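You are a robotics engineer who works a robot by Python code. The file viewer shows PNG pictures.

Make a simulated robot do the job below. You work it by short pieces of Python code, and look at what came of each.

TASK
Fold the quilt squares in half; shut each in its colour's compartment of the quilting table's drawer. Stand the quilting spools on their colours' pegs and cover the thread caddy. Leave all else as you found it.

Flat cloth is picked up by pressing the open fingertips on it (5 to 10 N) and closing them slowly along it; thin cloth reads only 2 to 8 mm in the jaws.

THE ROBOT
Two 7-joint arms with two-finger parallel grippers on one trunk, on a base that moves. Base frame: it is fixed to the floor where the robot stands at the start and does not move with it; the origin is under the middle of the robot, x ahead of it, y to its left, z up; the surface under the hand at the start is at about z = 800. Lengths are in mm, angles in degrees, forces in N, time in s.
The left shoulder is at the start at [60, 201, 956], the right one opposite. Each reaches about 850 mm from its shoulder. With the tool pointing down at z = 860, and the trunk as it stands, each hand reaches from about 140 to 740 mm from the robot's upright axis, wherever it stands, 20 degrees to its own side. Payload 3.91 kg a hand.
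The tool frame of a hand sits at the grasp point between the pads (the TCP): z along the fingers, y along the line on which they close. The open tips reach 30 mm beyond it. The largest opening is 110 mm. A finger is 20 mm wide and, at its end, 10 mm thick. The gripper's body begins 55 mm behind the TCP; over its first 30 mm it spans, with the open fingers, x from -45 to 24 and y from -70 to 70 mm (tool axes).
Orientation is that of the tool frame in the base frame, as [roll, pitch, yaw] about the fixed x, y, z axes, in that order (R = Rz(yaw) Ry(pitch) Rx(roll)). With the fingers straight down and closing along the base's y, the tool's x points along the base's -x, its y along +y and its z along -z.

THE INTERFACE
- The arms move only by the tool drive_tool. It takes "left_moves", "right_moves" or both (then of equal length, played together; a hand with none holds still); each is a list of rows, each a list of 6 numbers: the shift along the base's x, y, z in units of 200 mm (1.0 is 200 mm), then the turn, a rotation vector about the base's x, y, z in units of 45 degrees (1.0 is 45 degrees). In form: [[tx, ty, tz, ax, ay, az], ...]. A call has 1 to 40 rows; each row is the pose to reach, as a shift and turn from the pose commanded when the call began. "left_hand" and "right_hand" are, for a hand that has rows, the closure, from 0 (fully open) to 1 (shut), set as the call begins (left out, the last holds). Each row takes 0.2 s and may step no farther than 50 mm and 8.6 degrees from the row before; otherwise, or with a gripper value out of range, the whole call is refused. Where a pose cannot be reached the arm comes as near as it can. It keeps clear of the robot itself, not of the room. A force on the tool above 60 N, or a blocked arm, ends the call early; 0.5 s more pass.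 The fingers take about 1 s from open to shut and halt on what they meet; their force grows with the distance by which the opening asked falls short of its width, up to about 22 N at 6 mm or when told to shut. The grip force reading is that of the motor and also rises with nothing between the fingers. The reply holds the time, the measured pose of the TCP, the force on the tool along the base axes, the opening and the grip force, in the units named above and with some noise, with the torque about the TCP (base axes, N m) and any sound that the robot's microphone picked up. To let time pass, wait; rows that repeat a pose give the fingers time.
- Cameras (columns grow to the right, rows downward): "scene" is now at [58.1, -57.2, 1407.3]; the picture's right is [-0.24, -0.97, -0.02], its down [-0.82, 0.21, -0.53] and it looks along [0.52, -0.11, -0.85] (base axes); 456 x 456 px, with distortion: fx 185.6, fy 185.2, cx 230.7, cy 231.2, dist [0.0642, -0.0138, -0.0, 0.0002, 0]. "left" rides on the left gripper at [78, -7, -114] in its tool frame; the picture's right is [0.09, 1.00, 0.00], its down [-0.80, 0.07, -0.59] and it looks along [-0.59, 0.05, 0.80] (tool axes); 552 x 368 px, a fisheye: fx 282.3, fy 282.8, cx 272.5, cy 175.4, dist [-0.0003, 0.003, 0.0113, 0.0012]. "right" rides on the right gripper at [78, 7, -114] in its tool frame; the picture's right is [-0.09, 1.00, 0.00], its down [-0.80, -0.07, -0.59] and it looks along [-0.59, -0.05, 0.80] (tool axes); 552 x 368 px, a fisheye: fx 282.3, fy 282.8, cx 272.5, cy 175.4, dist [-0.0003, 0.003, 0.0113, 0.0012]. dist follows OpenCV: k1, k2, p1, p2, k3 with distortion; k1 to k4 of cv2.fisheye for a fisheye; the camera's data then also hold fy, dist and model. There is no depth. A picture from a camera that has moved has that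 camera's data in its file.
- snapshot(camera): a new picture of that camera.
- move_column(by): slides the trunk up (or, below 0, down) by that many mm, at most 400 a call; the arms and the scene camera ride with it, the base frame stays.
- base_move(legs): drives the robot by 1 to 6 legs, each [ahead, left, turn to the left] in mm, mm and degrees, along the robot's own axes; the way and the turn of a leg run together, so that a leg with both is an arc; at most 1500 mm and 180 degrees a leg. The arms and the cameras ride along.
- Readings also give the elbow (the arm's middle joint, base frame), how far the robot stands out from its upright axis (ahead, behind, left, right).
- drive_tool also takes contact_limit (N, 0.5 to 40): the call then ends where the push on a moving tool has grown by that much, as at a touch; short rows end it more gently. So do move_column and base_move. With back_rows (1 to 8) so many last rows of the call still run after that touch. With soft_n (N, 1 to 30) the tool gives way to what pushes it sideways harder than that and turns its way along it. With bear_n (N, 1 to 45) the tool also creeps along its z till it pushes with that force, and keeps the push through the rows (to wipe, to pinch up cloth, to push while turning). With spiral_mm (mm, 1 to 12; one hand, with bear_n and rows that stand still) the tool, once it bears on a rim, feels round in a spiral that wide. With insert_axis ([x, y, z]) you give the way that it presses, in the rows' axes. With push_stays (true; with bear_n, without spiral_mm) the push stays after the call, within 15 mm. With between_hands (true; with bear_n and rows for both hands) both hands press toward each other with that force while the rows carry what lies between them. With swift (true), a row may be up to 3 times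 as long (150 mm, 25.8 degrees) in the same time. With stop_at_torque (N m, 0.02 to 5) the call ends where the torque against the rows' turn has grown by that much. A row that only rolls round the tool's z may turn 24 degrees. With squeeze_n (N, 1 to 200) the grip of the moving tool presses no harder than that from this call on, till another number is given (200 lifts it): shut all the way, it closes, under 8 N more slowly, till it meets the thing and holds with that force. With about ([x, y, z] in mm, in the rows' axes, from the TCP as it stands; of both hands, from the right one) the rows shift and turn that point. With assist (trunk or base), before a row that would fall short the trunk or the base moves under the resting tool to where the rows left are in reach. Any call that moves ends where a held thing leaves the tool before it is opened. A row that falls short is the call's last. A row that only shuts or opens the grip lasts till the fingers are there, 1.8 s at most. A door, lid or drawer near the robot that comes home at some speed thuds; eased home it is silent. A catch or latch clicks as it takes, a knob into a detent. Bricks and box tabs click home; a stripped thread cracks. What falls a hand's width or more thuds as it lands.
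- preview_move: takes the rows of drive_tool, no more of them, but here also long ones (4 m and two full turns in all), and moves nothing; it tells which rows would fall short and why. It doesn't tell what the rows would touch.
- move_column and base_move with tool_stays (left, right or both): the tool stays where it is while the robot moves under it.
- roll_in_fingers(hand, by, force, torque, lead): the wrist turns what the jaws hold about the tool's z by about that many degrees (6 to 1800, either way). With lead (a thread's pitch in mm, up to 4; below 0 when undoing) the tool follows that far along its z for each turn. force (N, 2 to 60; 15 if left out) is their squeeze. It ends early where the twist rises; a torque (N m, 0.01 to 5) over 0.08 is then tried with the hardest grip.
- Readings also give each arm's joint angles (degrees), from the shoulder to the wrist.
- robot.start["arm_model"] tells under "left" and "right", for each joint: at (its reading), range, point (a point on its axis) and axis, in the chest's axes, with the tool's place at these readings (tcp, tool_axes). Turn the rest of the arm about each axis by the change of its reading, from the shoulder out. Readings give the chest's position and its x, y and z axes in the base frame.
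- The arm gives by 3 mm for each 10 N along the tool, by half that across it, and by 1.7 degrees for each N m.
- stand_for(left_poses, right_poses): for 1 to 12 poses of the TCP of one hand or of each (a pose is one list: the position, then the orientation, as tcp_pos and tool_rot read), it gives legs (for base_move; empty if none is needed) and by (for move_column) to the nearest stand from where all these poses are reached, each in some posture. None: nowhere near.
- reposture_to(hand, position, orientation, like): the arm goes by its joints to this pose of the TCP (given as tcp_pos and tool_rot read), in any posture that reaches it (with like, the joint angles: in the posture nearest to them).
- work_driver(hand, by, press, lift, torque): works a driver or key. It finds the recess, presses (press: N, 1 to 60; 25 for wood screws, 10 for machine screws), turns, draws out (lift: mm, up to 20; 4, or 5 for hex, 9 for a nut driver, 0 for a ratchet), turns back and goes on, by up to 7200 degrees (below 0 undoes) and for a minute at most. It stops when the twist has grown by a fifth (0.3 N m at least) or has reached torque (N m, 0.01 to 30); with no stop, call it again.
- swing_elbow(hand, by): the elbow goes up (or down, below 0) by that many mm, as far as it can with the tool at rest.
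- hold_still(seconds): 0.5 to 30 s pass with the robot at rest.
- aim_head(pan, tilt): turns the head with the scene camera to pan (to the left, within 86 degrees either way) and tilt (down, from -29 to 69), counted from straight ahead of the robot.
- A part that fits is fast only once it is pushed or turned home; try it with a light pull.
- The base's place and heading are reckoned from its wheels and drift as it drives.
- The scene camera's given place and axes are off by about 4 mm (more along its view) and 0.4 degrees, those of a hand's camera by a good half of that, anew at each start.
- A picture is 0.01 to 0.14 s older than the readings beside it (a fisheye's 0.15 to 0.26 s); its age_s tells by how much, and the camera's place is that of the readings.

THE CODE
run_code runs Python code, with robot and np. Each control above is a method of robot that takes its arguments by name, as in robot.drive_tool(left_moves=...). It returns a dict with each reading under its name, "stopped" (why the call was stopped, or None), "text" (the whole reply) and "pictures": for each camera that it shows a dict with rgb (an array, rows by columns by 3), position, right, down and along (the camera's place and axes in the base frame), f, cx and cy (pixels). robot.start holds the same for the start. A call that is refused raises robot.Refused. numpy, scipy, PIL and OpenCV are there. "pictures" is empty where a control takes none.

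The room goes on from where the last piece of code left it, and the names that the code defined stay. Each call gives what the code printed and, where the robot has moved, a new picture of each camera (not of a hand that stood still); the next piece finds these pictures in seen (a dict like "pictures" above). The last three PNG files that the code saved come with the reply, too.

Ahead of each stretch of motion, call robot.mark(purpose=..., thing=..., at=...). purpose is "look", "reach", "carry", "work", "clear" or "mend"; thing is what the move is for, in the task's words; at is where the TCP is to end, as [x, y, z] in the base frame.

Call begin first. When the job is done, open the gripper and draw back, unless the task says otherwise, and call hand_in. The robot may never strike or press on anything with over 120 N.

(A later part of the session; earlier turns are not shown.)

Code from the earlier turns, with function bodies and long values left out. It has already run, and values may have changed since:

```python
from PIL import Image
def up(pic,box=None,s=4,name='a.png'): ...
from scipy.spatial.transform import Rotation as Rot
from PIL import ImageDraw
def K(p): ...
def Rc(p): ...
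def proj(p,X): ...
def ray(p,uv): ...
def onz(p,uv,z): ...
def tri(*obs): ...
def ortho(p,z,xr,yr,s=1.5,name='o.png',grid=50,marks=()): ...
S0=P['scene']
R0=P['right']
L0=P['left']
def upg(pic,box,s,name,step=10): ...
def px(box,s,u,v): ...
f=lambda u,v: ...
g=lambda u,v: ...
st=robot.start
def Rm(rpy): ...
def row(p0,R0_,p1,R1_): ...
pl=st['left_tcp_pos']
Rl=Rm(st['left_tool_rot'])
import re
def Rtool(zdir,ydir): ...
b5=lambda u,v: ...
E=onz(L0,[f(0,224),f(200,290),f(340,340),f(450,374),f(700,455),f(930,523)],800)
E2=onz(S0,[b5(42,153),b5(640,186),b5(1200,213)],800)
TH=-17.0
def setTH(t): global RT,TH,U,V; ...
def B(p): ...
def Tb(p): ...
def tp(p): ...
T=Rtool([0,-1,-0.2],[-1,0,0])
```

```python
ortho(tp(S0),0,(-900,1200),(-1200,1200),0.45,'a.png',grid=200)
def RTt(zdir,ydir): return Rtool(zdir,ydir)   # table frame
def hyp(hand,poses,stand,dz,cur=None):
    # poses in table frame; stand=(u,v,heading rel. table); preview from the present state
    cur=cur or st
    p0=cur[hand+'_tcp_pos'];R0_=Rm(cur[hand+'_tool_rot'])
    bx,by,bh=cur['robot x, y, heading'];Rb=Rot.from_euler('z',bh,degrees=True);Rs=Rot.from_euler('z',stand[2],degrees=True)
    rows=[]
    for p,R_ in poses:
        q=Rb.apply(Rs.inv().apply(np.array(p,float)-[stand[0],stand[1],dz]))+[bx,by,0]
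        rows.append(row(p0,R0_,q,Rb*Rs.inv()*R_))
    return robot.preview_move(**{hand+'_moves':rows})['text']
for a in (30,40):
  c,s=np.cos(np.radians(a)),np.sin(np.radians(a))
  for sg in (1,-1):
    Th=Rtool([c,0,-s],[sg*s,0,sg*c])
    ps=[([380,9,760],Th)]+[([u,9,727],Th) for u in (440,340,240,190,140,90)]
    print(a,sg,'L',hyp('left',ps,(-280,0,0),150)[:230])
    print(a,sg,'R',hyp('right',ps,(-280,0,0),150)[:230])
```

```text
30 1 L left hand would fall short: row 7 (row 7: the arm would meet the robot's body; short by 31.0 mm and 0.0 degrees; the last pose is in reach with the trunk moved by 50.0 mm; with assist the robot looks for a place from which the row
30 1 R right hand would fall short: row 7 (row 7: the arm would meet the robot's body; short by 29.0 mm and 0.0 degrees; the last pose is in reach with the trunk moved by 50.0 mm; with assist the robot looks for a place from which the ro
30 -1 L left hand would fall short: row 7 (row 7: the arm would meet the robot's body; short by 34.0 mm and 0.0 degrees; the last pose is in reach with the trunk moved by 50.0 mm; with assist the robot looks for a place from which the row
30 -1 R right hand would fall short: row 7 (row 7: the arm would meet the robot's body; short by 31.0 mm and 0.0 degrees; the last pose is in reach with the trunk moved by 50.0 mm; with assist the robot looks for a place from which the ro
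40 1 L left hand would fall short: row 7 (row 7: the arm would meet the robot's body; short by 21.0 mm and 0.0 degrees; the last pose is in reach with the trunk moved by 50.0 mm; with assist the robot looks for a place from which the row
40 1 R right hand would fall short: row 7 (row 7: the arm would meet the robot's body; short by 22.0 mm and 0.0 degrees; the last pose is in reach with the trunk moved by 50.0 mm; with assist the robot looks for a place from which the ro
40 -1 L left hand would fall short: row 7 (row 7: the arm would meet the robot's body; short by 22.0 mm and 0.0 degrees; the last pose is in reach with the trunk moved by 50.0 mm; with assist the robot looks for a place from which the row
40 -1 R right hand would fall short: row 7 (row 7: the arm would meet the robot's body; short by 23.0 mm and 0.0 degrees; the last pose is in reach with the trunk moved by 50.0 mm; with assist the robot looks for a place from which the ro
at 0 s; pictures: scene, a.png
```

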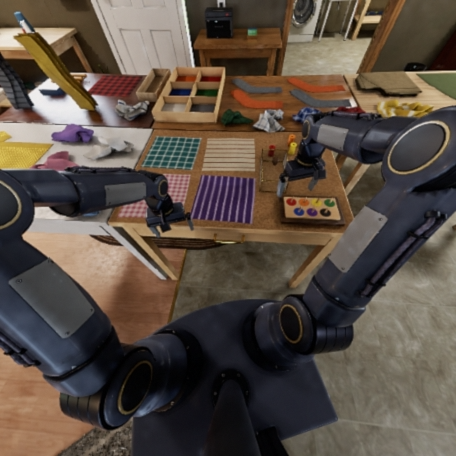

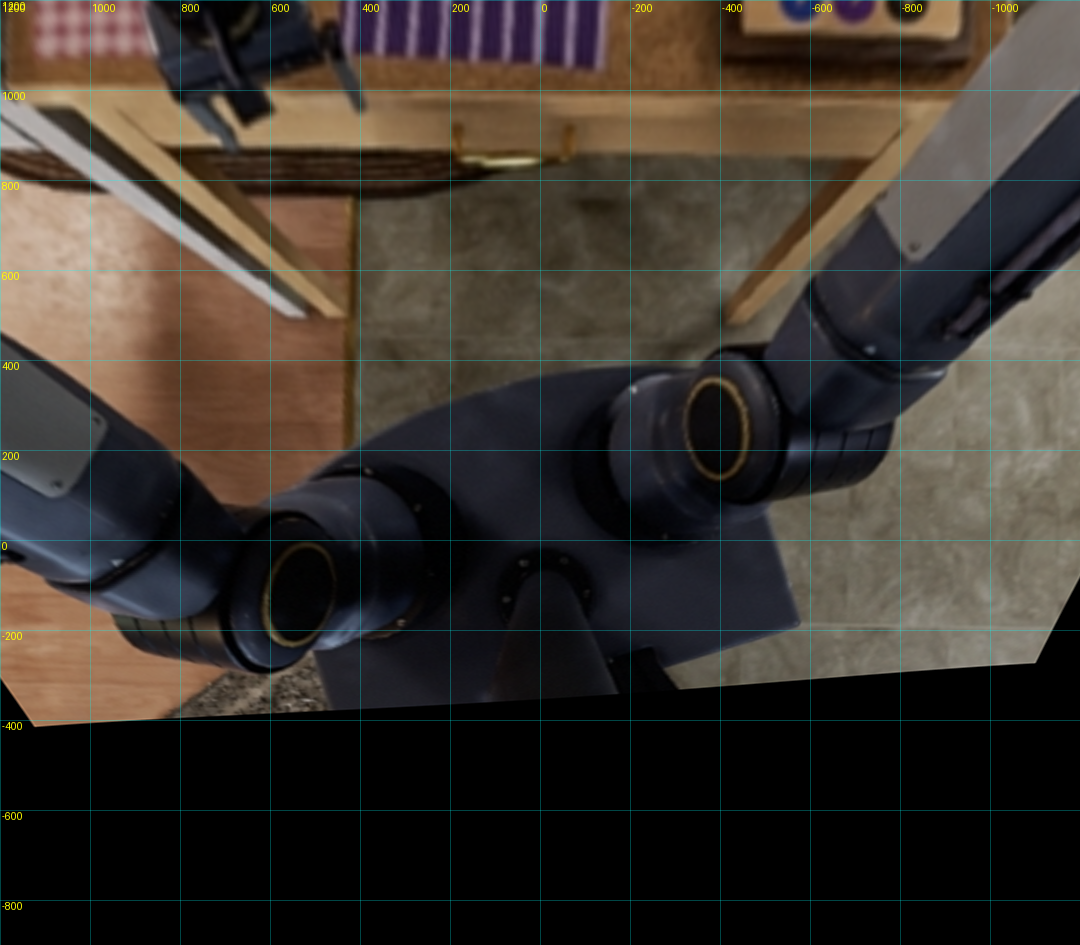

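```python
def show(r,keys=None):
    o=[]
    for h in ('left','right'):
        if h+'_tcp_pos' in r:
            Rr=RT.inv()*Rm(r[h+'_tool_rot'])
            o.append(f"{h}: uvz {Tb(r[h+'_tcp_pos']).round(1)} rpy {Rr.as_euler('xyz',degrees=True).round(1)} F {Tb(r[h+'_contact_force']).round(1)} w {r[h+'_width']} g {r[h+'_grasp_force']} q {r.get(h+'_joint angles')}")
    b=r.get('robot x, y, heading')
    if b is not None: o.append(f"base uv {Tb([b[0],b[1],0])[:2].round(1)} hd {b[2]-TH:.1f} trunk {r.get('trunk travel left (down, up)')} t {r.get('time_s')}")
    o.append('stopped: '+str(r['stopped']))
    extra=[k for k in r if k not in st and k not in ('pictures','text')]
    for k in extra:o.append(f'{k}: {r[k]}')
    print('\n'.join(o))
cur=dict(st)
def upd(r):
    cur.update({k:v for k,v in r.items() if k!='pictures'});return r
robot.mark(purpose='reach',thing='drawer handle',at=B([440,9,727]).tolist())
r=upd(robot.move_column(by=170));show(r)
r=upd(robot.base_move(legs=[[-257,38,-17]]));show(r)
r=upd(robot.aim_head(pan=0,tilt=52));show(r)
print(r['text'])
```

```text
left: uvz [ 424.1  203.5 1018.5] rpy [ 1.796e+02  1.000e-01 -1.630e+02] F [-1.   0.2  0.2] w 110.2 g 0.0 q [-20.1, 34.0, -3.2, 101.6, -21.1, 51.3, 31.6]
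right: uvz [ 581.6 -231.9 1078.6] rpy [ 179.8    0.4 -162.9] F [0.3 0.1 0.6] w 110.0 g 0.0 q [6.4, 21.3, -7.2, 87.6, -19.7, 66.3, -6.2]
base uv [-1.1  0.1] hd 16.9 trunk [-570.0, 20.0] t 2.6
stopped: None
left: uvz [ 206.    74.9 1019.7] rpy [ 179.8    0.3 -179.9] F [-0.6  0.1  0.2] w 110.2 g 0.0 q [-22.8, 37.6, -3.4, 98.7, -21.6, 52.1, 34.4]
right: uvz [ 231.5 -386.4 1081.5] rpy [ 179.9    0.3 -179.7] F [-1.4 -0.3  0.2] w 110.0 g 0.1 q [10.3, 24.3, -7.4, 84.6, -17.7, 65.5, -10.4]
base uv [-264.2    4.9] hd 0.0 trunk [-570.0, 20.0] t 5.1
stopped: None
left: uvz [ 205.8   74.6 1020.2] rpy [ 179.8    0.3 -179.9] F [ 0.8 -0.2 -0.1] w 110.2 g 0.1 q [-22.8, 37.5, -3.4, 98.9, -21.6, 52.0, 34.4]
right: uvz [ 230.7 -387.4 1081.1] rpy [ 179.8    0.3 -179.7] F [0.3 0.7 1.2] w 110.0 g 0.0 q [10.3, 24.2, -7.4, 84.7, -17.7, 65.5, -10.4]
base uv [-263.9    4.6] hd 0.0 trunk [-570.0, 20.0] t 6.3
stopped: None
time_s: 6.3
left_tcp_pos: [218.6, 11.2, 1020.2]
left_tool_rot: [179.8, 0.3, 163.1]
left_contact_force: [0.7, -0.4, -0.1]
left_wrist_torque: [0.01, 0.0, -0.03]
left_width: 110.2
left_grasp_force: 0.1
left_joint angles: [-22.8, 37.5, -3.4, 98.9, -21.6, 52.0, 34.4]
left_elbow: [53.1, 214.5, 1406.6]
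right_tcp_pos: [107.4, -437.9, 1081.1]
right_tool_rot: [179.8, 0.3, 163.3]
right_contact_force: [0.5, 0.6, 1.2]
right_wrist_torque: [0.03, 0.02, 0.01]
right_width: 110.0
right_grasp_force: 0.0
right_joint angles: [10.3, 24.2, -7.4, 84.7, -17.7, 65.5, -10.4]
right_elbow: [-155.8, -296.4, 1405.1]
trunk travel left (down, up): [-570.0, 20.0]
robot x, y, heading: [-251.0, 81.5, -17.0]
stands out: [533.0, 287.0, 287.0, 460.0]
chest position: [-242.4, 66.8, 1136.0]
chest axes: [[0.9576, -0.288, -0.0079], [0.2881, 0.9576, 0.0066], [0.0056, -0.0086, 0.9999]]
head pan, tilt: [0.0, 52.0]
at 6 s; pictures: scene, right, left
```

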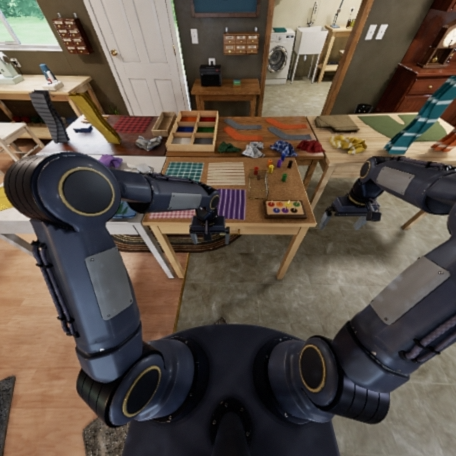

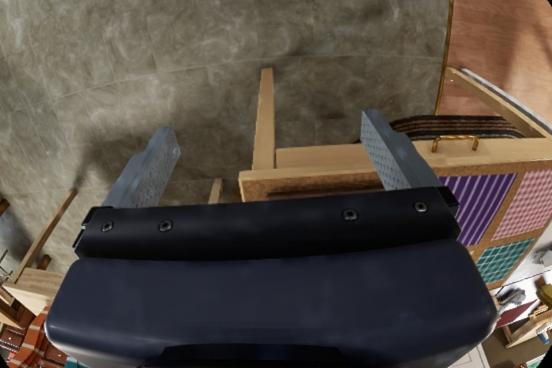

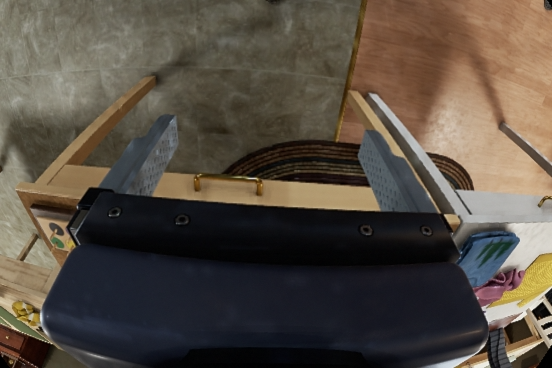

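```python
S1,R1,L1=seen['scene'],seen['right'],seen['left']
upg(S1,(220,135,330,235),10,'a.png')
upg(L1,(170,150,300,215),9,'b.png')
upg(R1,(400,110,552,290),6,'c.png')
```

```text
at 6 s; pictures: a.png, b.png, c.png
```

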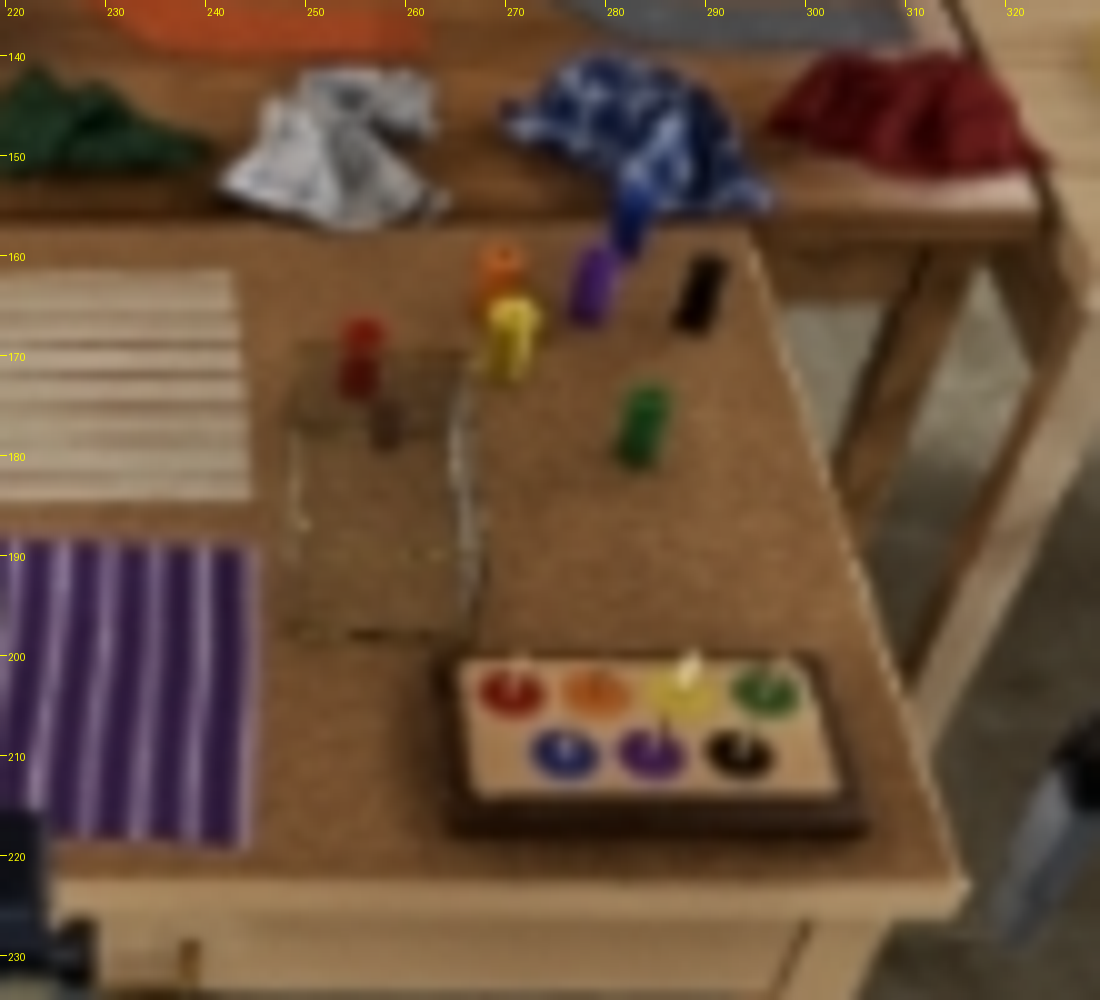

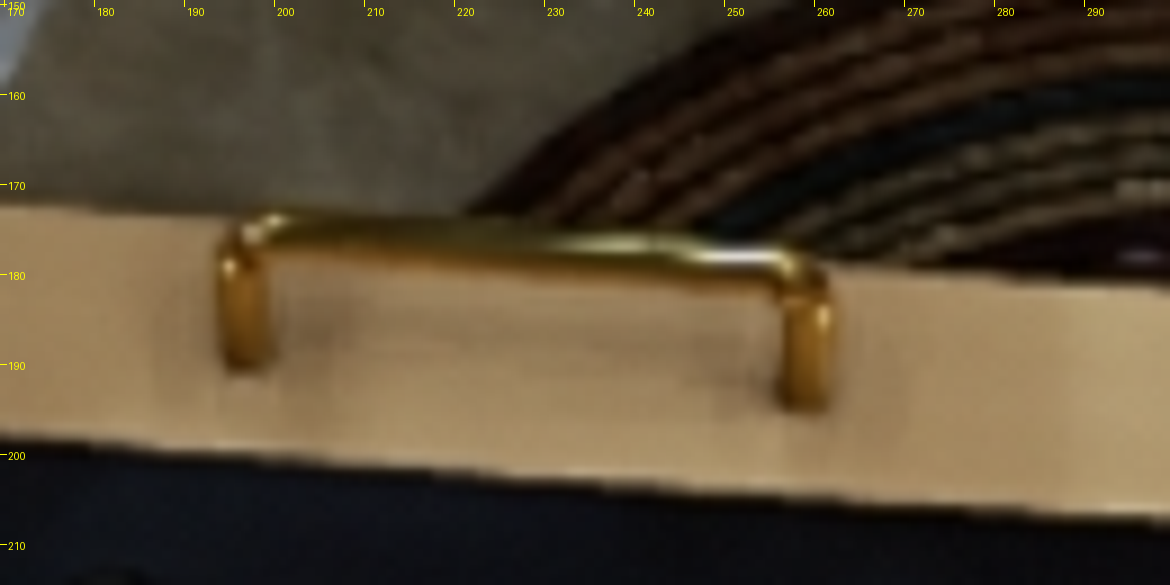

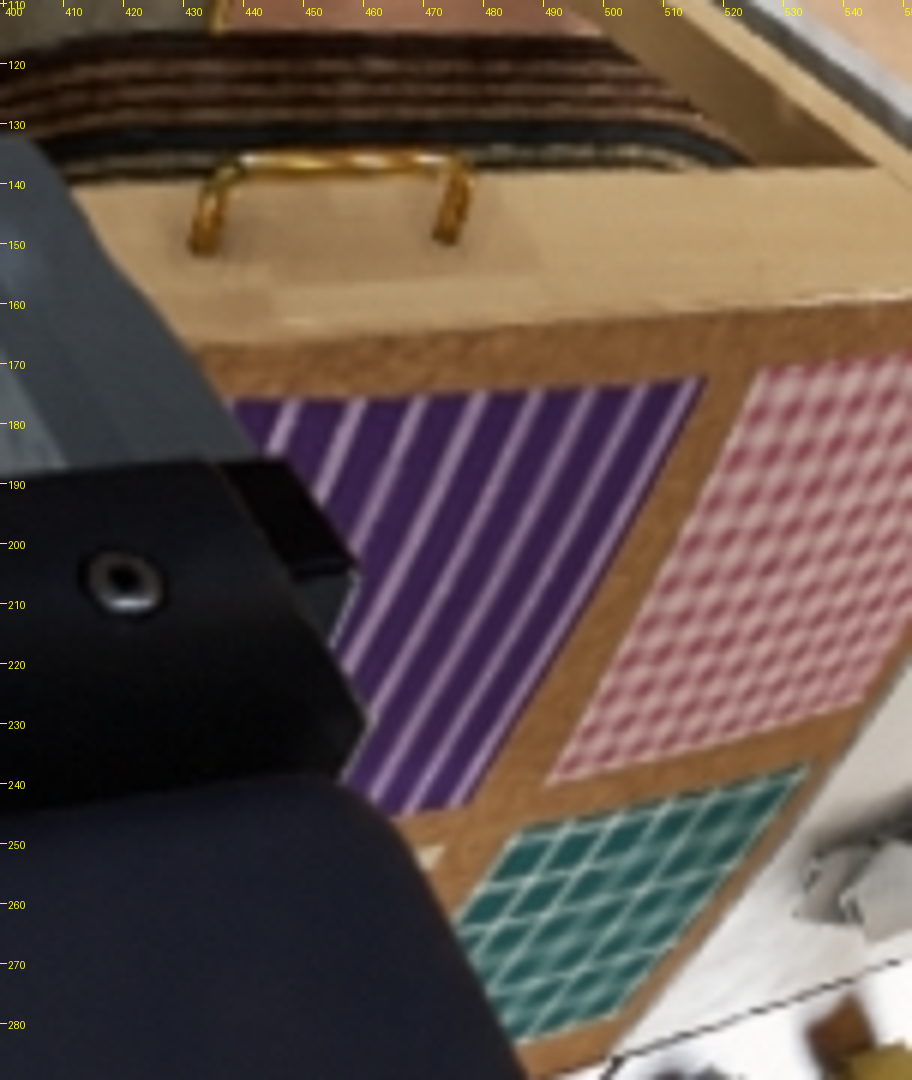

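```python
lb=lambda u,v:px((170,150),9,u,v); rb=lambda u,v:px((400,110),6,u,v); sa=lambda u,v:px((220,135),10,u,v)
tL1,tR1,tS1,tL0,tR0,tS0=map(tp,(L1,R1,S1,L0,R0,S0))
print('rootR',tri((tL1,lb(245,355)),(tR1,rb(204,244))))
print('rootL',tri((tL1,lb(803,395)),(tR1,rb(446,236))))
print('corR',tri((tL1,lb(243,230)),(tR1,rb(222,165))))
print('corL',tri((tL1,lb(806,273)),(tR1,rb(463,160))))
print('rootR',tri((tL1,lb(245,355)),(tR1,rb(204,244)),(tL0,f(82,163))))
print('rootL',tri((tL1,lb(803,395)),(tR1,rb(446,236)),(tL0,f(309,229))))
print('purple nl',tri((tR1,rb(709,376)),(tL0,f(493,476))))
print('purple nr',tri((tS1,sa(252,850)),(tR0,f(1148,87))))
print('purple fr',tri((tS1,sa(254,545)),(tS0,g(662,515))))
print('purple fl',tri((tR1,rb(468,805)),(tS0,g(447,500))))
print('pink fr',tri((tR1,rb(545,786)),(tS0,g(403,498))))

def pose(h,r=None):
    r=r or cur
    return Tb(r[h+'_tcp_pos']),RT.inv()*Rm(r[h+'_tool_rot'])
from scipy.spatial.transform import Slerp
from scipy.ndimage import gaussian_filter1d
def dense(p0,R0_,wps,blend):
    Ps=[np.array(p0,float)]+[np.array(w[0],float) for w in wps];Rs=[R0_]+[w[1] for w in wps]
    return Ps,Rs
def plan(paths,v=45,w=7.5,blend=1.0,n=None,ease=True,start=None):
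    """paths: {hand:[(p,R),...]} in the table frame, same number of waypoints; gives rows"""
    hs=list(paths);PR={}
    for h in hs:
        p0,R0_=(start or {}).get(h) or pose(h);PR[h]=dense(p0,R0_,paths[h],blend)
    m=len(PR[hs[0]][0])
    seg=[max(1e-3,max(max(np.linalg.norm(PR[h][0][i+1]-PR[h][0][i])/v,np.degrees((PR[h][1][i+1]*PR[h][1][i].inv()).magnitude())/w) for h in hs)) for i in range(m-1)]
    T=np.r_[0,np.cumsum(seg)];tot=T[-1]
    N=n or max(1,int(np.ceil(tot+(1.0 if ease and tot>1.5 else 0))))
    k=np.arange(1,N+1)
    if ease and N>=3:
        wts=np.ones(N);wts[0]=.6;wts[-1]=.4;ts=np.cumsum(wts)/wts.sum()*tot
    else: ts=k/N*tot
    out={}
    for h in hs:
        Ps,Rs=PR[h];Ps=np.array(Ps);sl=Slerp(T,Rot.concatenate(Rs));rows=[]
        for t in ts:
            hw=min(blend,t,tot-t);tt=np.clip(t+np.linspace(-hw,hw,9),0,tot)
            p=np.array([np.interp(tt,T,Ps[:,j]).mean() for j in range(3)])
            rows.append(row(B(Ps[0]),RT*Rs[0],B(p),RT*sl(min(t,tot))))
        out[h+'_moves']=rows
    return out
def go(paths,grip=None,v=45,w=7.5,blend=1.0,n=None,ease=True,start=None,hold=0,check=True,quiet=False,**kw):
    rows=plan(paths,v,w,blend,n,ease,start)
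    for k in rows: rows[k]+= [rows[k][-1]]*hold
    if check:
        t=robot.preview_move(**rows)['text']
        if 'every row is in reach' not in t or 'fall short' in t: raise RuntimeError(t)
    for h,c in (grip or {}).items(): kw[h+'_hand']=float(c)
    r=upd(robot.drive_tool(**rows,**kw))
    if not quiet: show(r)
    return r
def prev(paths,**kw): return robot.preview_move(**plan(paths,**kw))['text']
def cl(wmm): return 1-wmm/110
def mark(purpose,thing,p): robot.mark(purpose=purpose,thing=thing,at=[round(float(x),1) for x in B(p)])
```

```text
rootR (array([474.9, -47.2, 718.5]), [array([-0.2, -2.6]), array([0.5, 2.2])])
rootL (array([476.5,  73.7, 717.3]), [array([-0.2, -2.2]), array([0.4, 1.7])])
corR (array([443. , -45.9, 715.8]), [array([-0.2, -2.8]), array([0.5, 2.4])])
corL (array([443.6,  72.2, 715.7]), [array([-0.2, -2.7]), array([0.5, 2.1])])
rootR (array([475. , -48.1, 721. ]), [array([-1. , -1.8]), array([0.7, 2.9]), array([ 2. , -2.4])])
rootL (array([476.3,  72.1, 720. ]), [array([-1.1, -1.4]), array([0.5, 2.3]), array([ 2.4, -2.4])])
purple nl (array([495.5, 172.3, 797.5]), [array([0.3, 2.1]), array([ 1.7, -6.2])])
purple nr (array([485.9, -82.6, 803.1]), [array([0.4, 0.4]), array([1.7, 2.9])])
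purple fr (array([673. , -88.8, 867.4]), [array([0.5, 0. ]), array([-0.6, -0. ])])
purple fl (array([751.6, 156.6, 800.7]), [array([-0.4,  3.1]), array([-0.4,  2. ])])
pink fr (array([752.5, 209.3, 800. ]), [array([-0.4,  3.4]), array([-0.4,  2.2])])
at 6 s; pictures: none, as the robot has not moved
```

```python
a=np.radians(33);c,s=np.cos(a),np.sin(a)
zH=np.array([c,0,-s]);Th=Rtool(zH,[s,0,c])
bar=np.array([441,13,719.])
mark('reach','drawer handle',bar-zH*10)
r=go({'left':[(bar-zH*75,Th)]},grip={'left':cl(42)})
```

```text
left: uvz [377.   11.4 756.5] rpy [123.1  -0.2  90.2] F [ 0.4 -0.1  0.3] w 41.8 g 0.0 q [-54.5, 119.4, -65.3, 75.7, 13.8, -19.5, -22.1]
right: uvz [ 230.7 -387.4 1081.1] rpy [ 179.8    0.3 -179.7] F [-0.   0.8  0. ] w 110.0 g 0.0 q [10.1, 24.2, -7.4, 84.8, -17.8, 65.4, -10.2]
base uv [-263.9    4.6] hd 0.0 trunk [-570.0, 20.0] t 10.5
stopped: None
left joints allow a turn about the tool's z of: [150.0, -350.0]
at 10 s; pictures: scene, left
```

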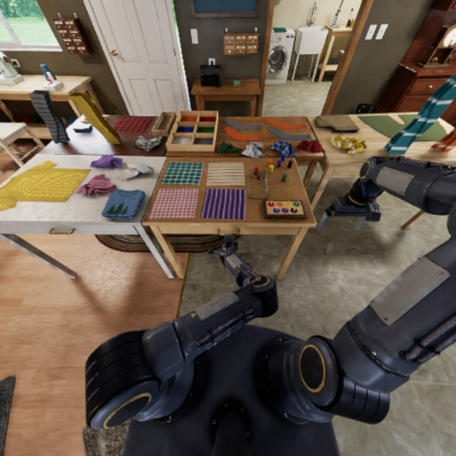

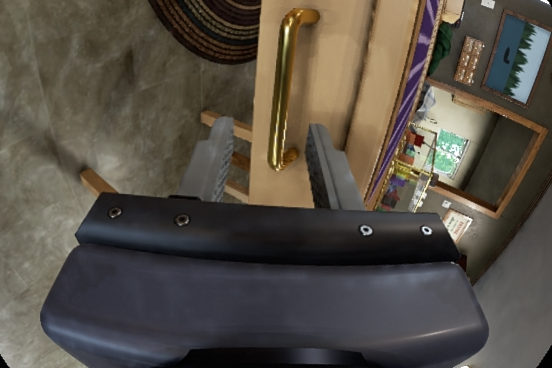

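```python
L2=seen['left'];tL2=tp(L2);S2=seen['scene']
print(Tb(cur['left_elbow']))
def draw(p,pts,name,s=2.5,box=None,lines=()):
    box=box or (0,0,p['rgb'].shape[1],p['rgb'].shape[0])
    im=Image.fromarray(np.asarray(p['rgb']).astype(np.uint8)).crop(box);im=im.resize((int(im.width*s),int(im.height*s)),Image.BICUBIC);D=ImageDraw.Draw(im)
    tr=lambda uv:((uv[0]-box[0]+.5)*s,(uv[1]-box[1]+.5)*s)
    for X in pts:
        u,v=tr(proj(p,X)[0]);D.ellipse([u-3,v-3,u+3,v+3],outline=(0,255,255))
    for l in lines:
        l=np.array(l,float);pp=np.concatenate([np.linspace(l[i],l[i+1],12) for i in range(len(l)-1)])
        D.line([tr(uv) for uv in proj(p,pp)],fill=(0,255,0))
    im.save(name)
draw(tL2,[[475,-48,720],[476,72,720],[441,-47,719],[441,72,719],bar],'a.png',3,(120,0,480,260))
print(prev({'left':[(bar-zH*10,Th),(bar-zH*10-[310,0,0],Th)]}))
ortho(tp(S2),800,(400,1200),(-550,550),1.2,'b.png')
```

```text
[ -26.4861055   -79.93663875 1052.8       ]
every row is in reach
at 10 s; pictures: scene, a.png, b.png
```

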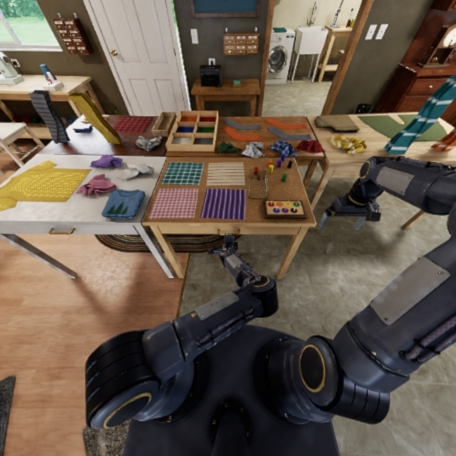

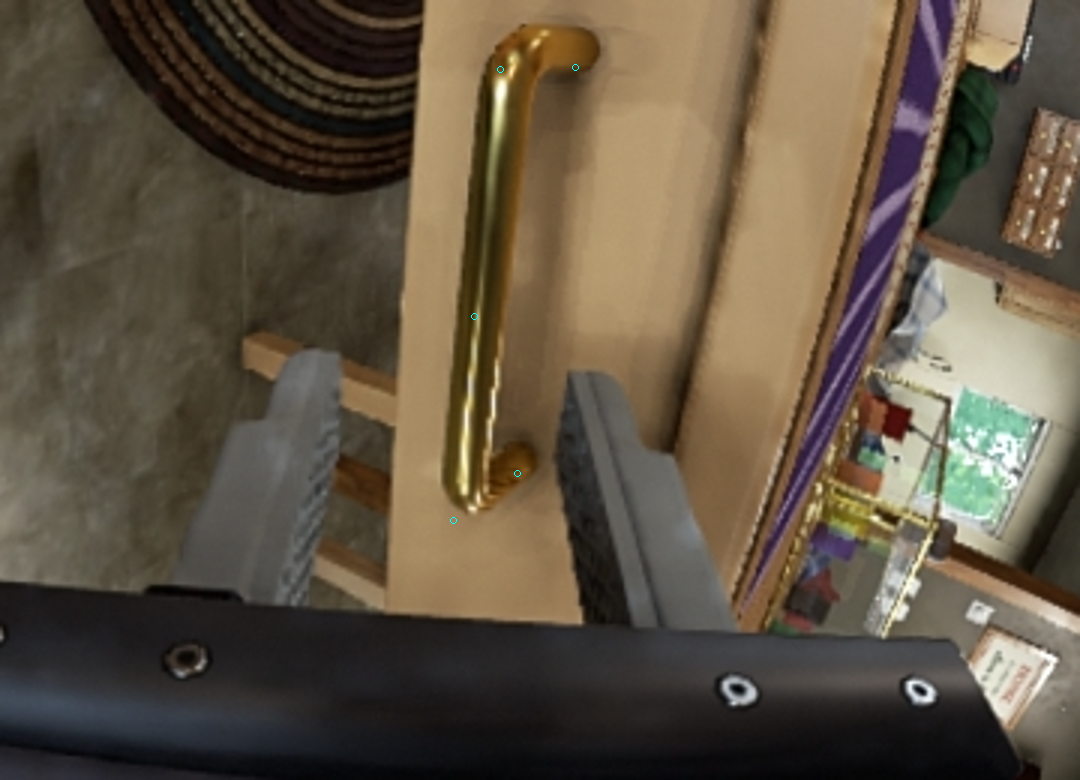

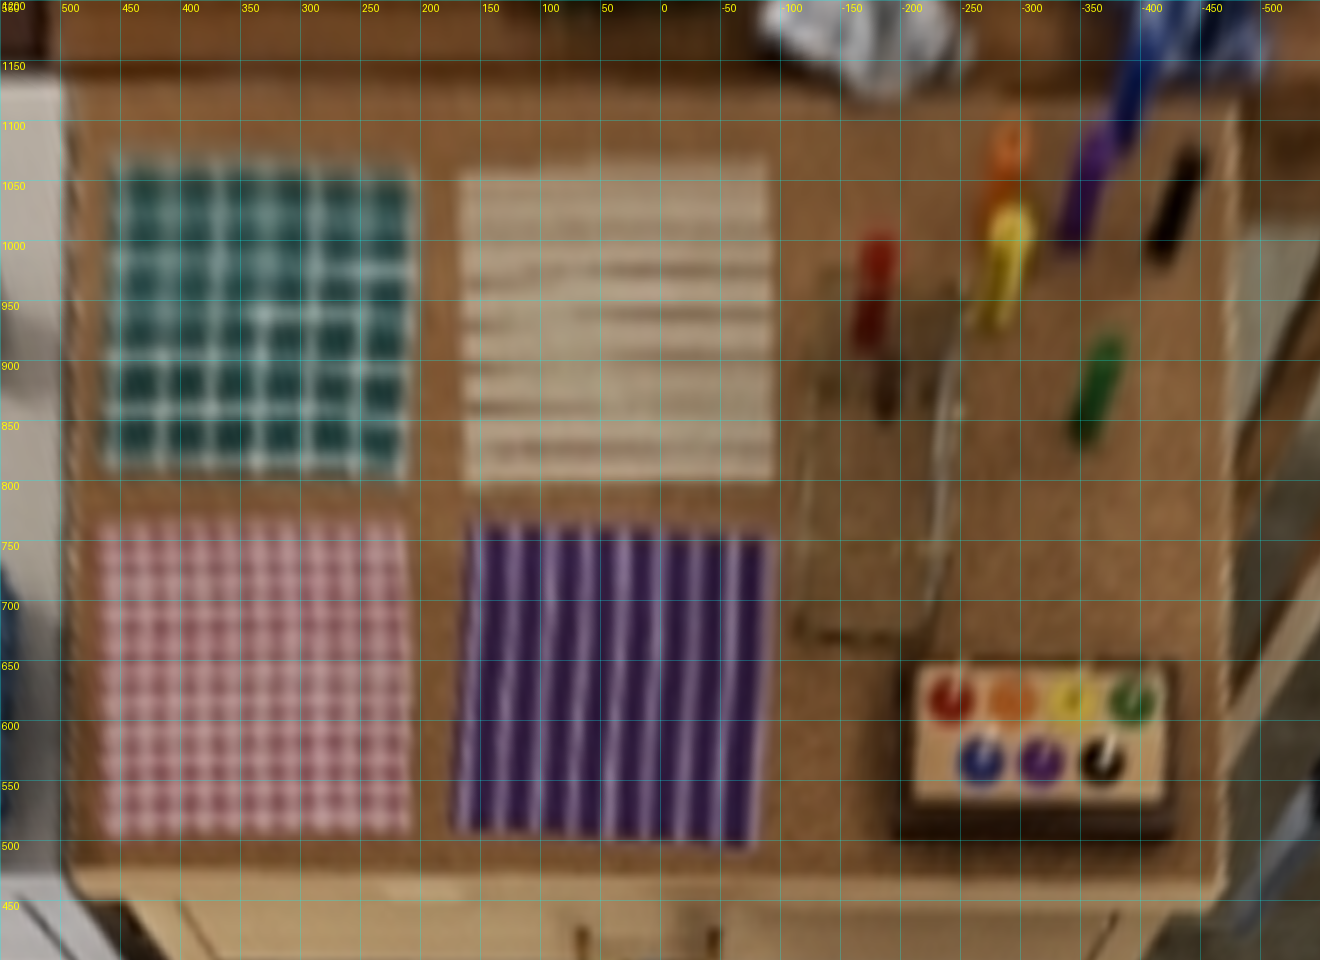

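```python
l2=lambda u,v:px((120,0),3,u,v)
print('rootR',tri((tL1,lb(245,355)),(tL2,l2(520,458)),(tR1,rb(204,244))))
print('rootL',tri((tL1,lb(803,395)),(tL2,l2(580,48)),(tR1,rb(446,236))))
print('rootR',tri((tL1,lb(245,355)),(tL2,l2(520,458))))
print('rootL',tri((tL1,lb(803,395)),(tL2,l2(580,48))))
print('corR',tri((tL1,lb(243,230)),(tL2,l2(464,500))))
print('corL',tri((tL1,lb(806,273)),(tL2,l2(512,48))))
print('corL',tri((tL0,f(318,140)),(tL2,l2(512,48))))
print('corR',tri((tL0,f(83,92)),(tL2,l2(464,500))))
```

```text
rootR (array([476.6, -46. , 717.8]), [array([ 0.5, -2.1]), array([-1.9,  1.9]), array([0.7, 2.7])])
rootL (array([476.9,  75. , 718.1]), [array([ 0.4, -1.7]), array([-2.8,  2.4]), array([0.9, 2. ])])
rootR (array([483.6, -47.9, 716.1]), [array([-0.,  0.]), array([-0.,  0.])])
rootL (array([482. ,  75.6, 717.6]), [array([0.6, 0.2]), array([-0.4,  1.5])])
corR (array([449. , -45.5, 716.9]), [array([0.1, 0.1]), array([-0.3,  0.3])])
corL (array([450.6,  74.7, 715.5]), [array([0.9, 0.2]), array([-0.7,  2.3])])
corL (array([439.8,  73.7, 724.1]), [array([ 4.3, -0.4]), array([2.6, 5.6])])
corR (array([446.9, -47.1, 720.2]), [array([3.4, 0.8]), array([1.4, 4.4])])
at 10 s; pictures: none, as the robot has not moved
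```

```python
bar=np.array([447,14,718.])
gH=bar-zH*10
r=go({'left':[(gH,Th)]},v=25)
r=go({'left':[(gH,Th)]},grip={'left':1},n=1,hold=2)
mark('work','drawer',gH-[290,0,0])
r=go({'left':[(gH-[20,0,0],Th)]},v=10,contact_limit=25)
if r['stopped'] is None and r['left_width']>5:
    r=go({'left':[(gH-[220,0,0],Th)]},v=25)
```

```text
left: uvz [434.3  17.1 725.6] rpy [122.7   0.3  89.6] F [-11.7   0.2   5.9] w 41.5 g 0.0 q [-39.0, 118.9, -65.8, 55.8, 26.4, -14.2, -43.9]
right: uvz [ 229.9 -387.7 1082.3] rpy [ 179.9    0.3 -179.7] F [1.  0.1 0.3] w 110.0 g 0.1 q [10.2, 24.3, -7.4, 84.6, -17.8, 65.6, -10.3]
base uv [-264.2    4.7] hd 0.0 trunk [-570.0, 20.0] t 11.8
stopped: None
left joints allow a turn about the tool's z of: [130.0, -350.0]
left: uvz [441.9  13.6 723.1] rpy [122.6   0.2  90.1] F [-3.  -0.6 -1. ] w 16.5 g 0.1 q [-37.5, 118.5, -64.5, 53.5, 32.8, -13.4, -52.1]
right: uvz [ 230.5 -388.  1081.6] rpy [ 179.9    0.3 -179.7] F [-0.4  0.3 -0.2] w 110.0 g 0.1 q [10.1, 24.1, -7.4, 84.9, -17.8, 65.4, -10.2]
base uv [-258.5   -0.5] hd 0.6 trunk [-570.0, 20.0] t 12.8
stopped: stopped in row 3 (left hand): the force on the tool passed its limit at 73 N (the readings are from after the stop); the commanded pose is now the measured one
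left_mean force: [-11.21, 5.17, 8.52]
right_mean force: [0.49, 0.43, 0.64]
left joints allow a turn about the tool's z of: [120.0, -350.0]
stops so far: 1, the hardest at 73 N
stopped in row 3 (left hand): the force on the tool passed its limit at 73 N (the readings are from after the stop); the commanded pose is now the measured one
left: uvz [419.6  12.8 725.8] rpy [122.7   0.4  90. ] F [ 3.  -0.5  3.3] w 18.7 g 1.6 q [-40.5, 115.9, -58.5, 60.3, 32.2, -18.1, -55.0]
right: uvz [ 230.2 -387.6 1081.9] rpy [ 179.8    0.3 -179.7] F [ 0.2 -0.   0.6] w 110.0 g 0.1 q [10.2, 24.1, -7.4, 84.9, -17.8, 65.4, -10.2]
base uv [-258.9   -0.3] hd 0.7 trunk [-570.0, 20.0] t 14.3
stopped: None
left joints allow a turn about the tool's z of: [130.0, -350.0]
stops so far: 1, the hardest at 73 N
left: uvz [220.6  15.6 727. ] rpy [1.225e+02 1.000e-01 9.000e+01] F [ 2.5 -1.1  9.5] w 20.0 g 4.4 q [-59.1, 110.7, -33.9, 98.5, 40.5, -46.6, -58.9]
right: uvz [ 230.5 -388.3 1082.3] rpy [ 179.8    0.3 -179.7] F [-0.2 -0.6 -0.6] w 110.0 g 0.0 q [10.1, 24.3, -7.4, 84.7, -17.8, 65.5, -10.2]
base uv [-2.59e+02 -2.00e-01] hd 0.7 trunk [-570.0, 20.0] t 16.7
stopped: None
left joints allow a turn about the tool's z of: [30.0, -340.0]
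stops so far: 1, the hardest at 73 N
at 17 s; hardest force stop 73 N; pictures: scene, left
```

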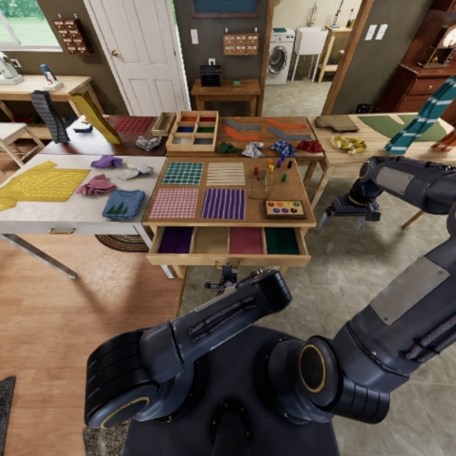

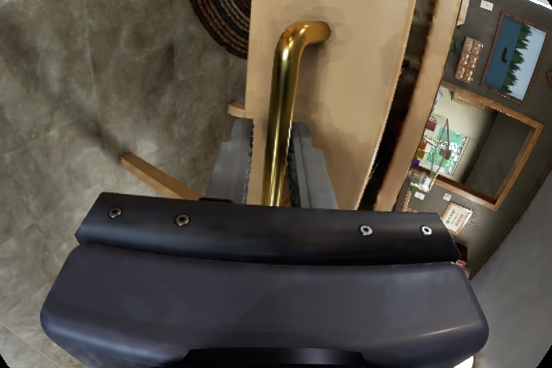

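```python
L3=seen['left'];tL3=tp(L3);S3=seen['scene'];tS3=tp(S3)
p,R_=pose('left')
pts=[p+R_.apply([x,y,z]) for x in (10,) for y in (-10,10) for z in (0,15,30)]
draw(tL3,pts,'a.png',3,(120,0,480,260))
upg(S3,(135,205,325,290),7,'b.png')
ortho(tS3,765,(150,600),(-500,500),1.3,'c.png')
```

```text
at 17 s; pictures: a.png, b.png, c.png
```

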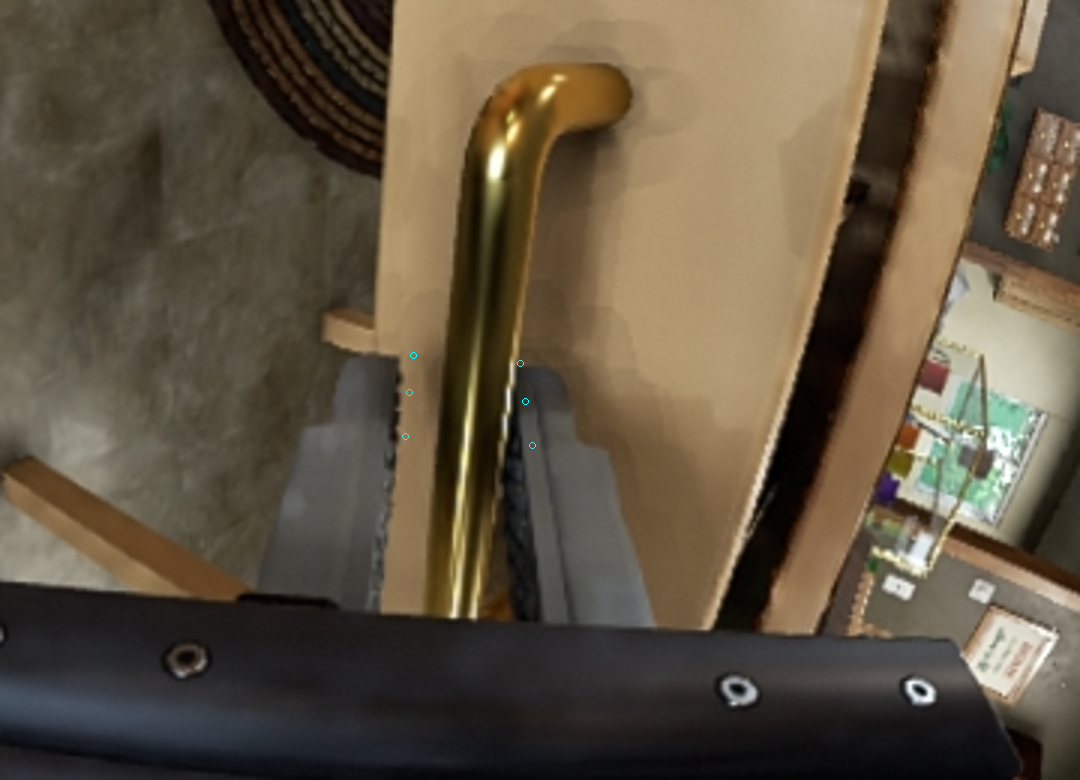

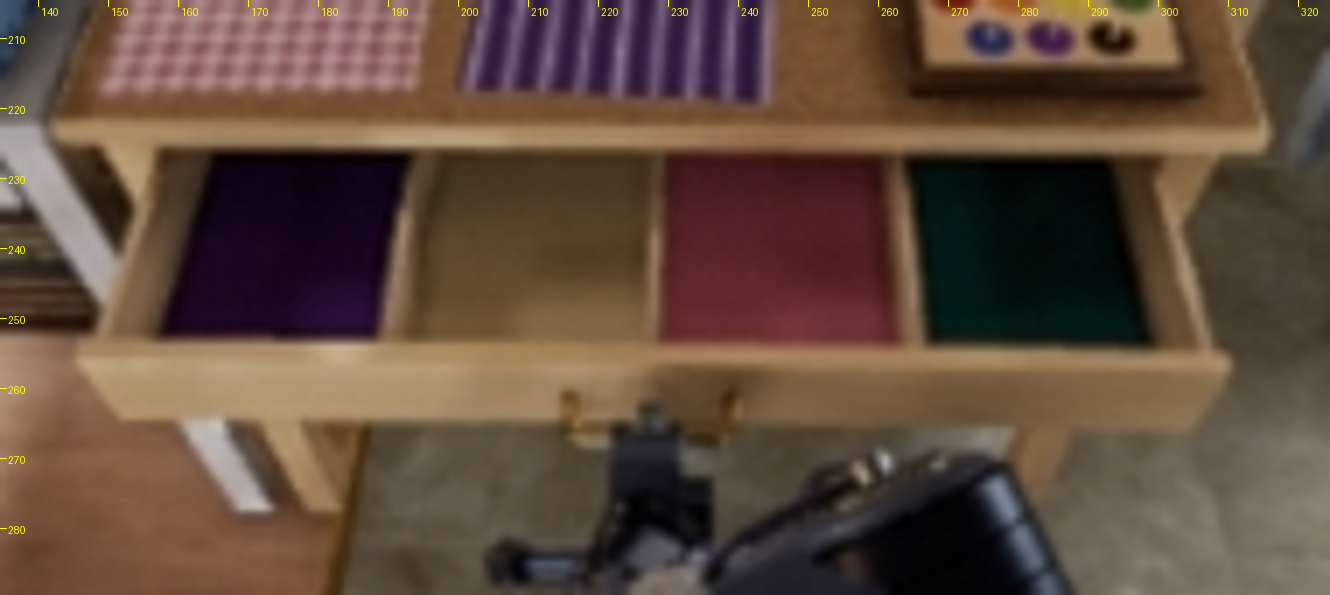

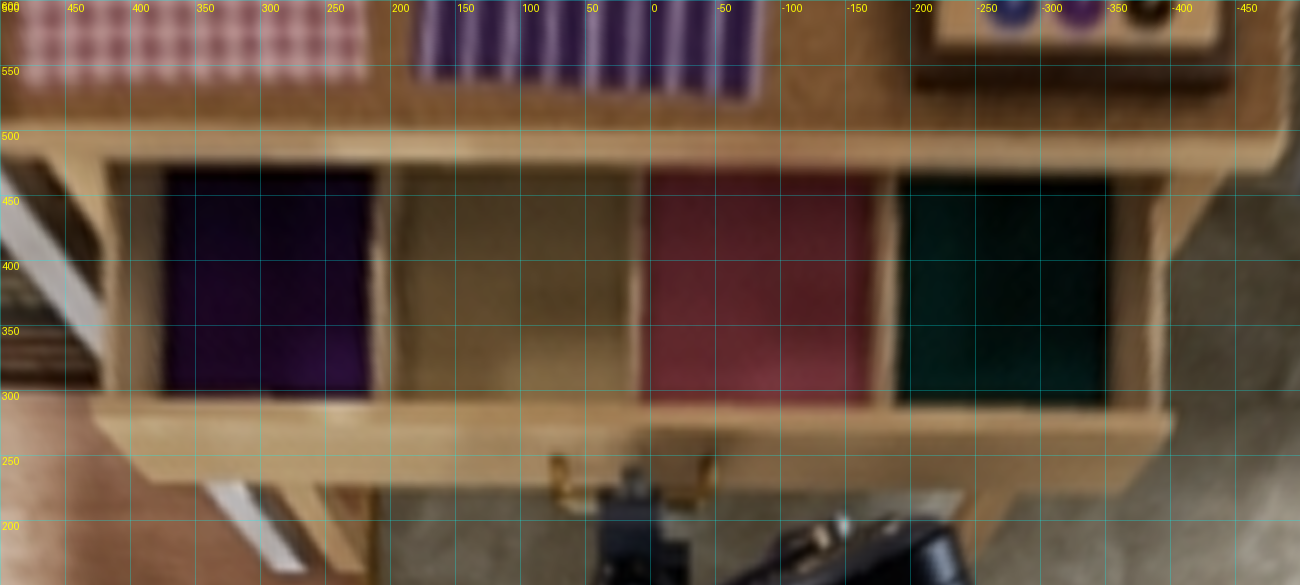

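```python
p,R_=pose('left')
for d in (60,80,100,120,140,160):
    print(d,prev({'left':[(p-[d,0,0],R_)]},v=20)[:200])
CMD={}
def pose(h,r=None):
    r=r or cur
    return Tb(r[h+'_tcp_pos']),RT.inv()*Rm(r[h+'_tool_rot'])
def cpose(h): return CMD.get(h) or pose(h)
def go(paths,grip=None,v=45,w=7.5,blend=1.0,n=None,ease=True,hold=0,check=True,quiet=False,**kw):
    start={h:cpose(h) for h in paths}
    rows=plan(paths,v,w,blend,n,ease,start)
    for k in rows: rows[k]+= [rows[k][-1]]*hold
    if check:
        t=robot.preview_move(**rows)['text']
        if 'fall short' in t: raise RuntimeError(t)
    for h,c in (grip or {}).items(): kw[h+'_hand']=float(c)
    r=upd(robot.drive_tool(**rows,**kw))
    for h in paths:
        if r['stopped'] is None and not any(k in kw for k in('bear_n','soft_n')): CMD[h]=(np.array(paths[h][-1][0],float),paths[h][-1][1])
        else: CMD.pop(h,None)
    if not quiet: show(r)
    return r
def prev(paths,**kw): return robot.preview_move(**plan(paths,start={h:cpose(h) for h in paths},**kw))['text']
def base(legs,**kw):
    r=upd(robot.base_move(legs=legs,**kw));CMD.clear();show(r);return r
```

```text
60 every row is in reach
80 every row is in reach
100 every row is in reach
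120 every row is in reach
140 left hand would fall short: row 7, 8 (row 7: the arm would meet the robot's body; short by 11.0 mm and 0.0 degrees; the last pose is in reach with the trunk moved by -200.0 mm; with assist the robot l
160 left hand would fall short: row 7, 8, 9 (row 7: the arm would meet the robot's body; short by 11.0 mm and 0.0 degrees; the last pose is in reach with the trunk moved by -250.0 mm; with assist the robo
at 17 s; pictures: scene
```

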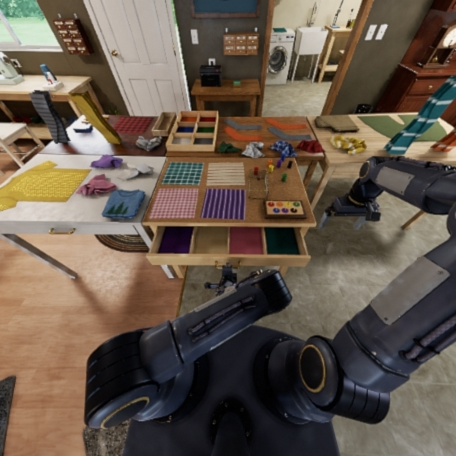

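```python
p,R_=pose('left')
mark('work','drawer',p-[120,0,0])
r=go({'left':[(p-[120,0,1],R_)]},grip={'left':1},v=20,contact_limit=15)
```

```text
left: uvz [215.7  15.2 728.3] rpy [122.7   0.2  90.2] F [-1.4  0.8  0.6] w 12.1 g 22.1 q [1.7, 99.2, 14.5, 99.5, 13.9, -81.2, -123.8]
right: uvz [ 230.7 -388.2 1082.4] rpy [ 179.8    0.3 -179.7] F [-0.7 -0.3 -0.2] w 110.0 g 0.1 q [10.2, 24.2, -7.4, 84.6, -17.7, 65.6, -10.4]
base uv [-2.59e+02 -2.00e-01] hd 0.7 trunk [-570.0, 20.0] t 19.4
stopped: stopped in row 2 (left hand): the force on the tool changed by as much as was asked; the commanded pose now lies on the row's line, as far along as the tool got
left joints allow a turn about the tool's z of: [120.0, -340.0]
stops so far: 1, the hardest at 73 N
stopped in row 2 (left hand): the force on the tool changed by as much as was asked; the commanded pose now lies on the row's line, as far along as the tool got
at 19 s; pictures: scene, left
```

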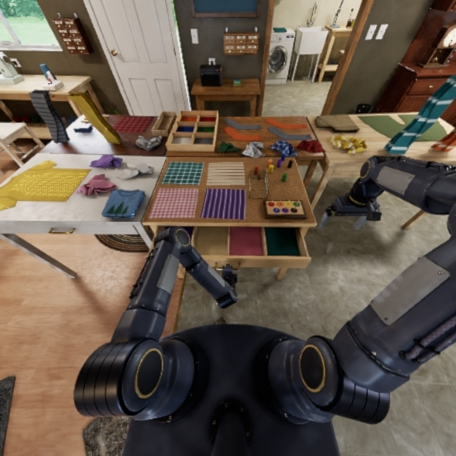

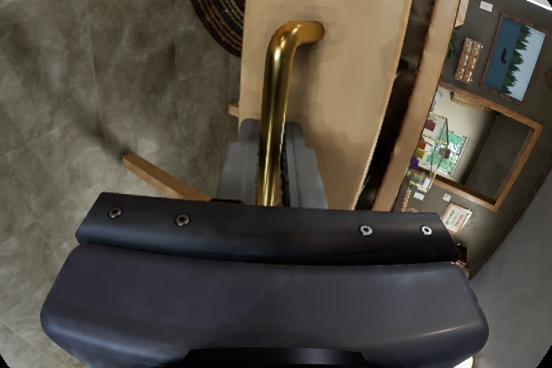

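```python
p,R_=pose('left')
for d in (100,120,140,160):
    print(d,prev({'left':[(p-[d,0,0],R_)]},v=20)[:200])
r=go({'left':[(p-[115,0,0],R_)]},v=20,contact_limit=18)
```

```text
100 every row is in reach
120 every row is in reach
140 left hand would fall short: row 7, 8 (row 7: the arm would meet the robot's body; short by 20.0 mm and 0.0 degrees; the last pose is in reach with the trunk moved by -200.0 mm; with assist the robot l
160 left hand would fall short: row 7, 8, 9 (row 7: the arm would meet the robot's body; short by 20.0 mm and 0.0 degrees; the last pose is in reach with the trunk moved by -200.0 mm; with assist the robo
left: uvz [103.5  17.1 727.4] rpy [122.5  -0.2  90.3] F [3.8 7.7 0.9] w 12.1 g 22.4 q [13.9, 112.8, 19.5, 110.6, 1.0, -103.4, -133.1]
right: uvz [ 230.9 -387.8 1082.4] rpy [ 179.9    0.3 -179.7] F [-0.7  0.4  0.3] w 110.0 g 0.0 q [10.3, 24.2, -7.4, 84.7, -17.7, 65.5, -10.4]
base uv [-2.59e+02 -2.00e-01] hd 0.7 trunk [-570.0, 20.0] t 24.9
stopped: None
left joints allow a turn about the tool's z of: [0.0, -320.0]
stops so far: 1, the hardest at 73 N
at 25 s; pictures: scene, left
```

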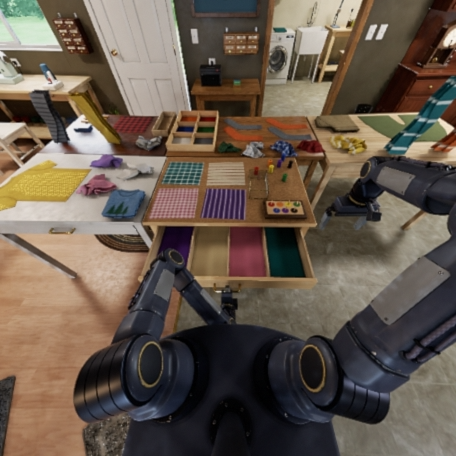

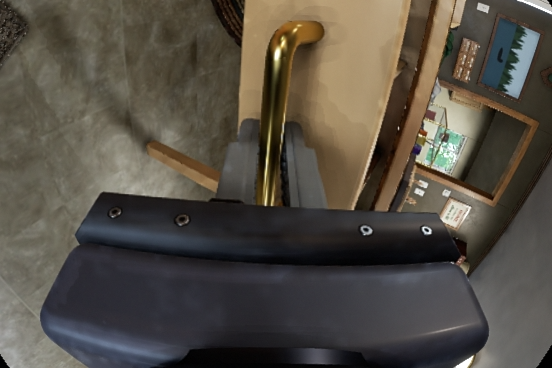

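```python
S4=seen['scene'];tS4=tp(S4)
upg(S4,(125,205,335,310),6,'b.png')
ortho(tS4,760,(50,600),(-500,500),1.3,'c.png')
print(Tb(cur['left_elbow']))
```

```text
[ 99.7934662  226.99540547 981.5       ]
at 25 s; pictures: b.png, c.png
```

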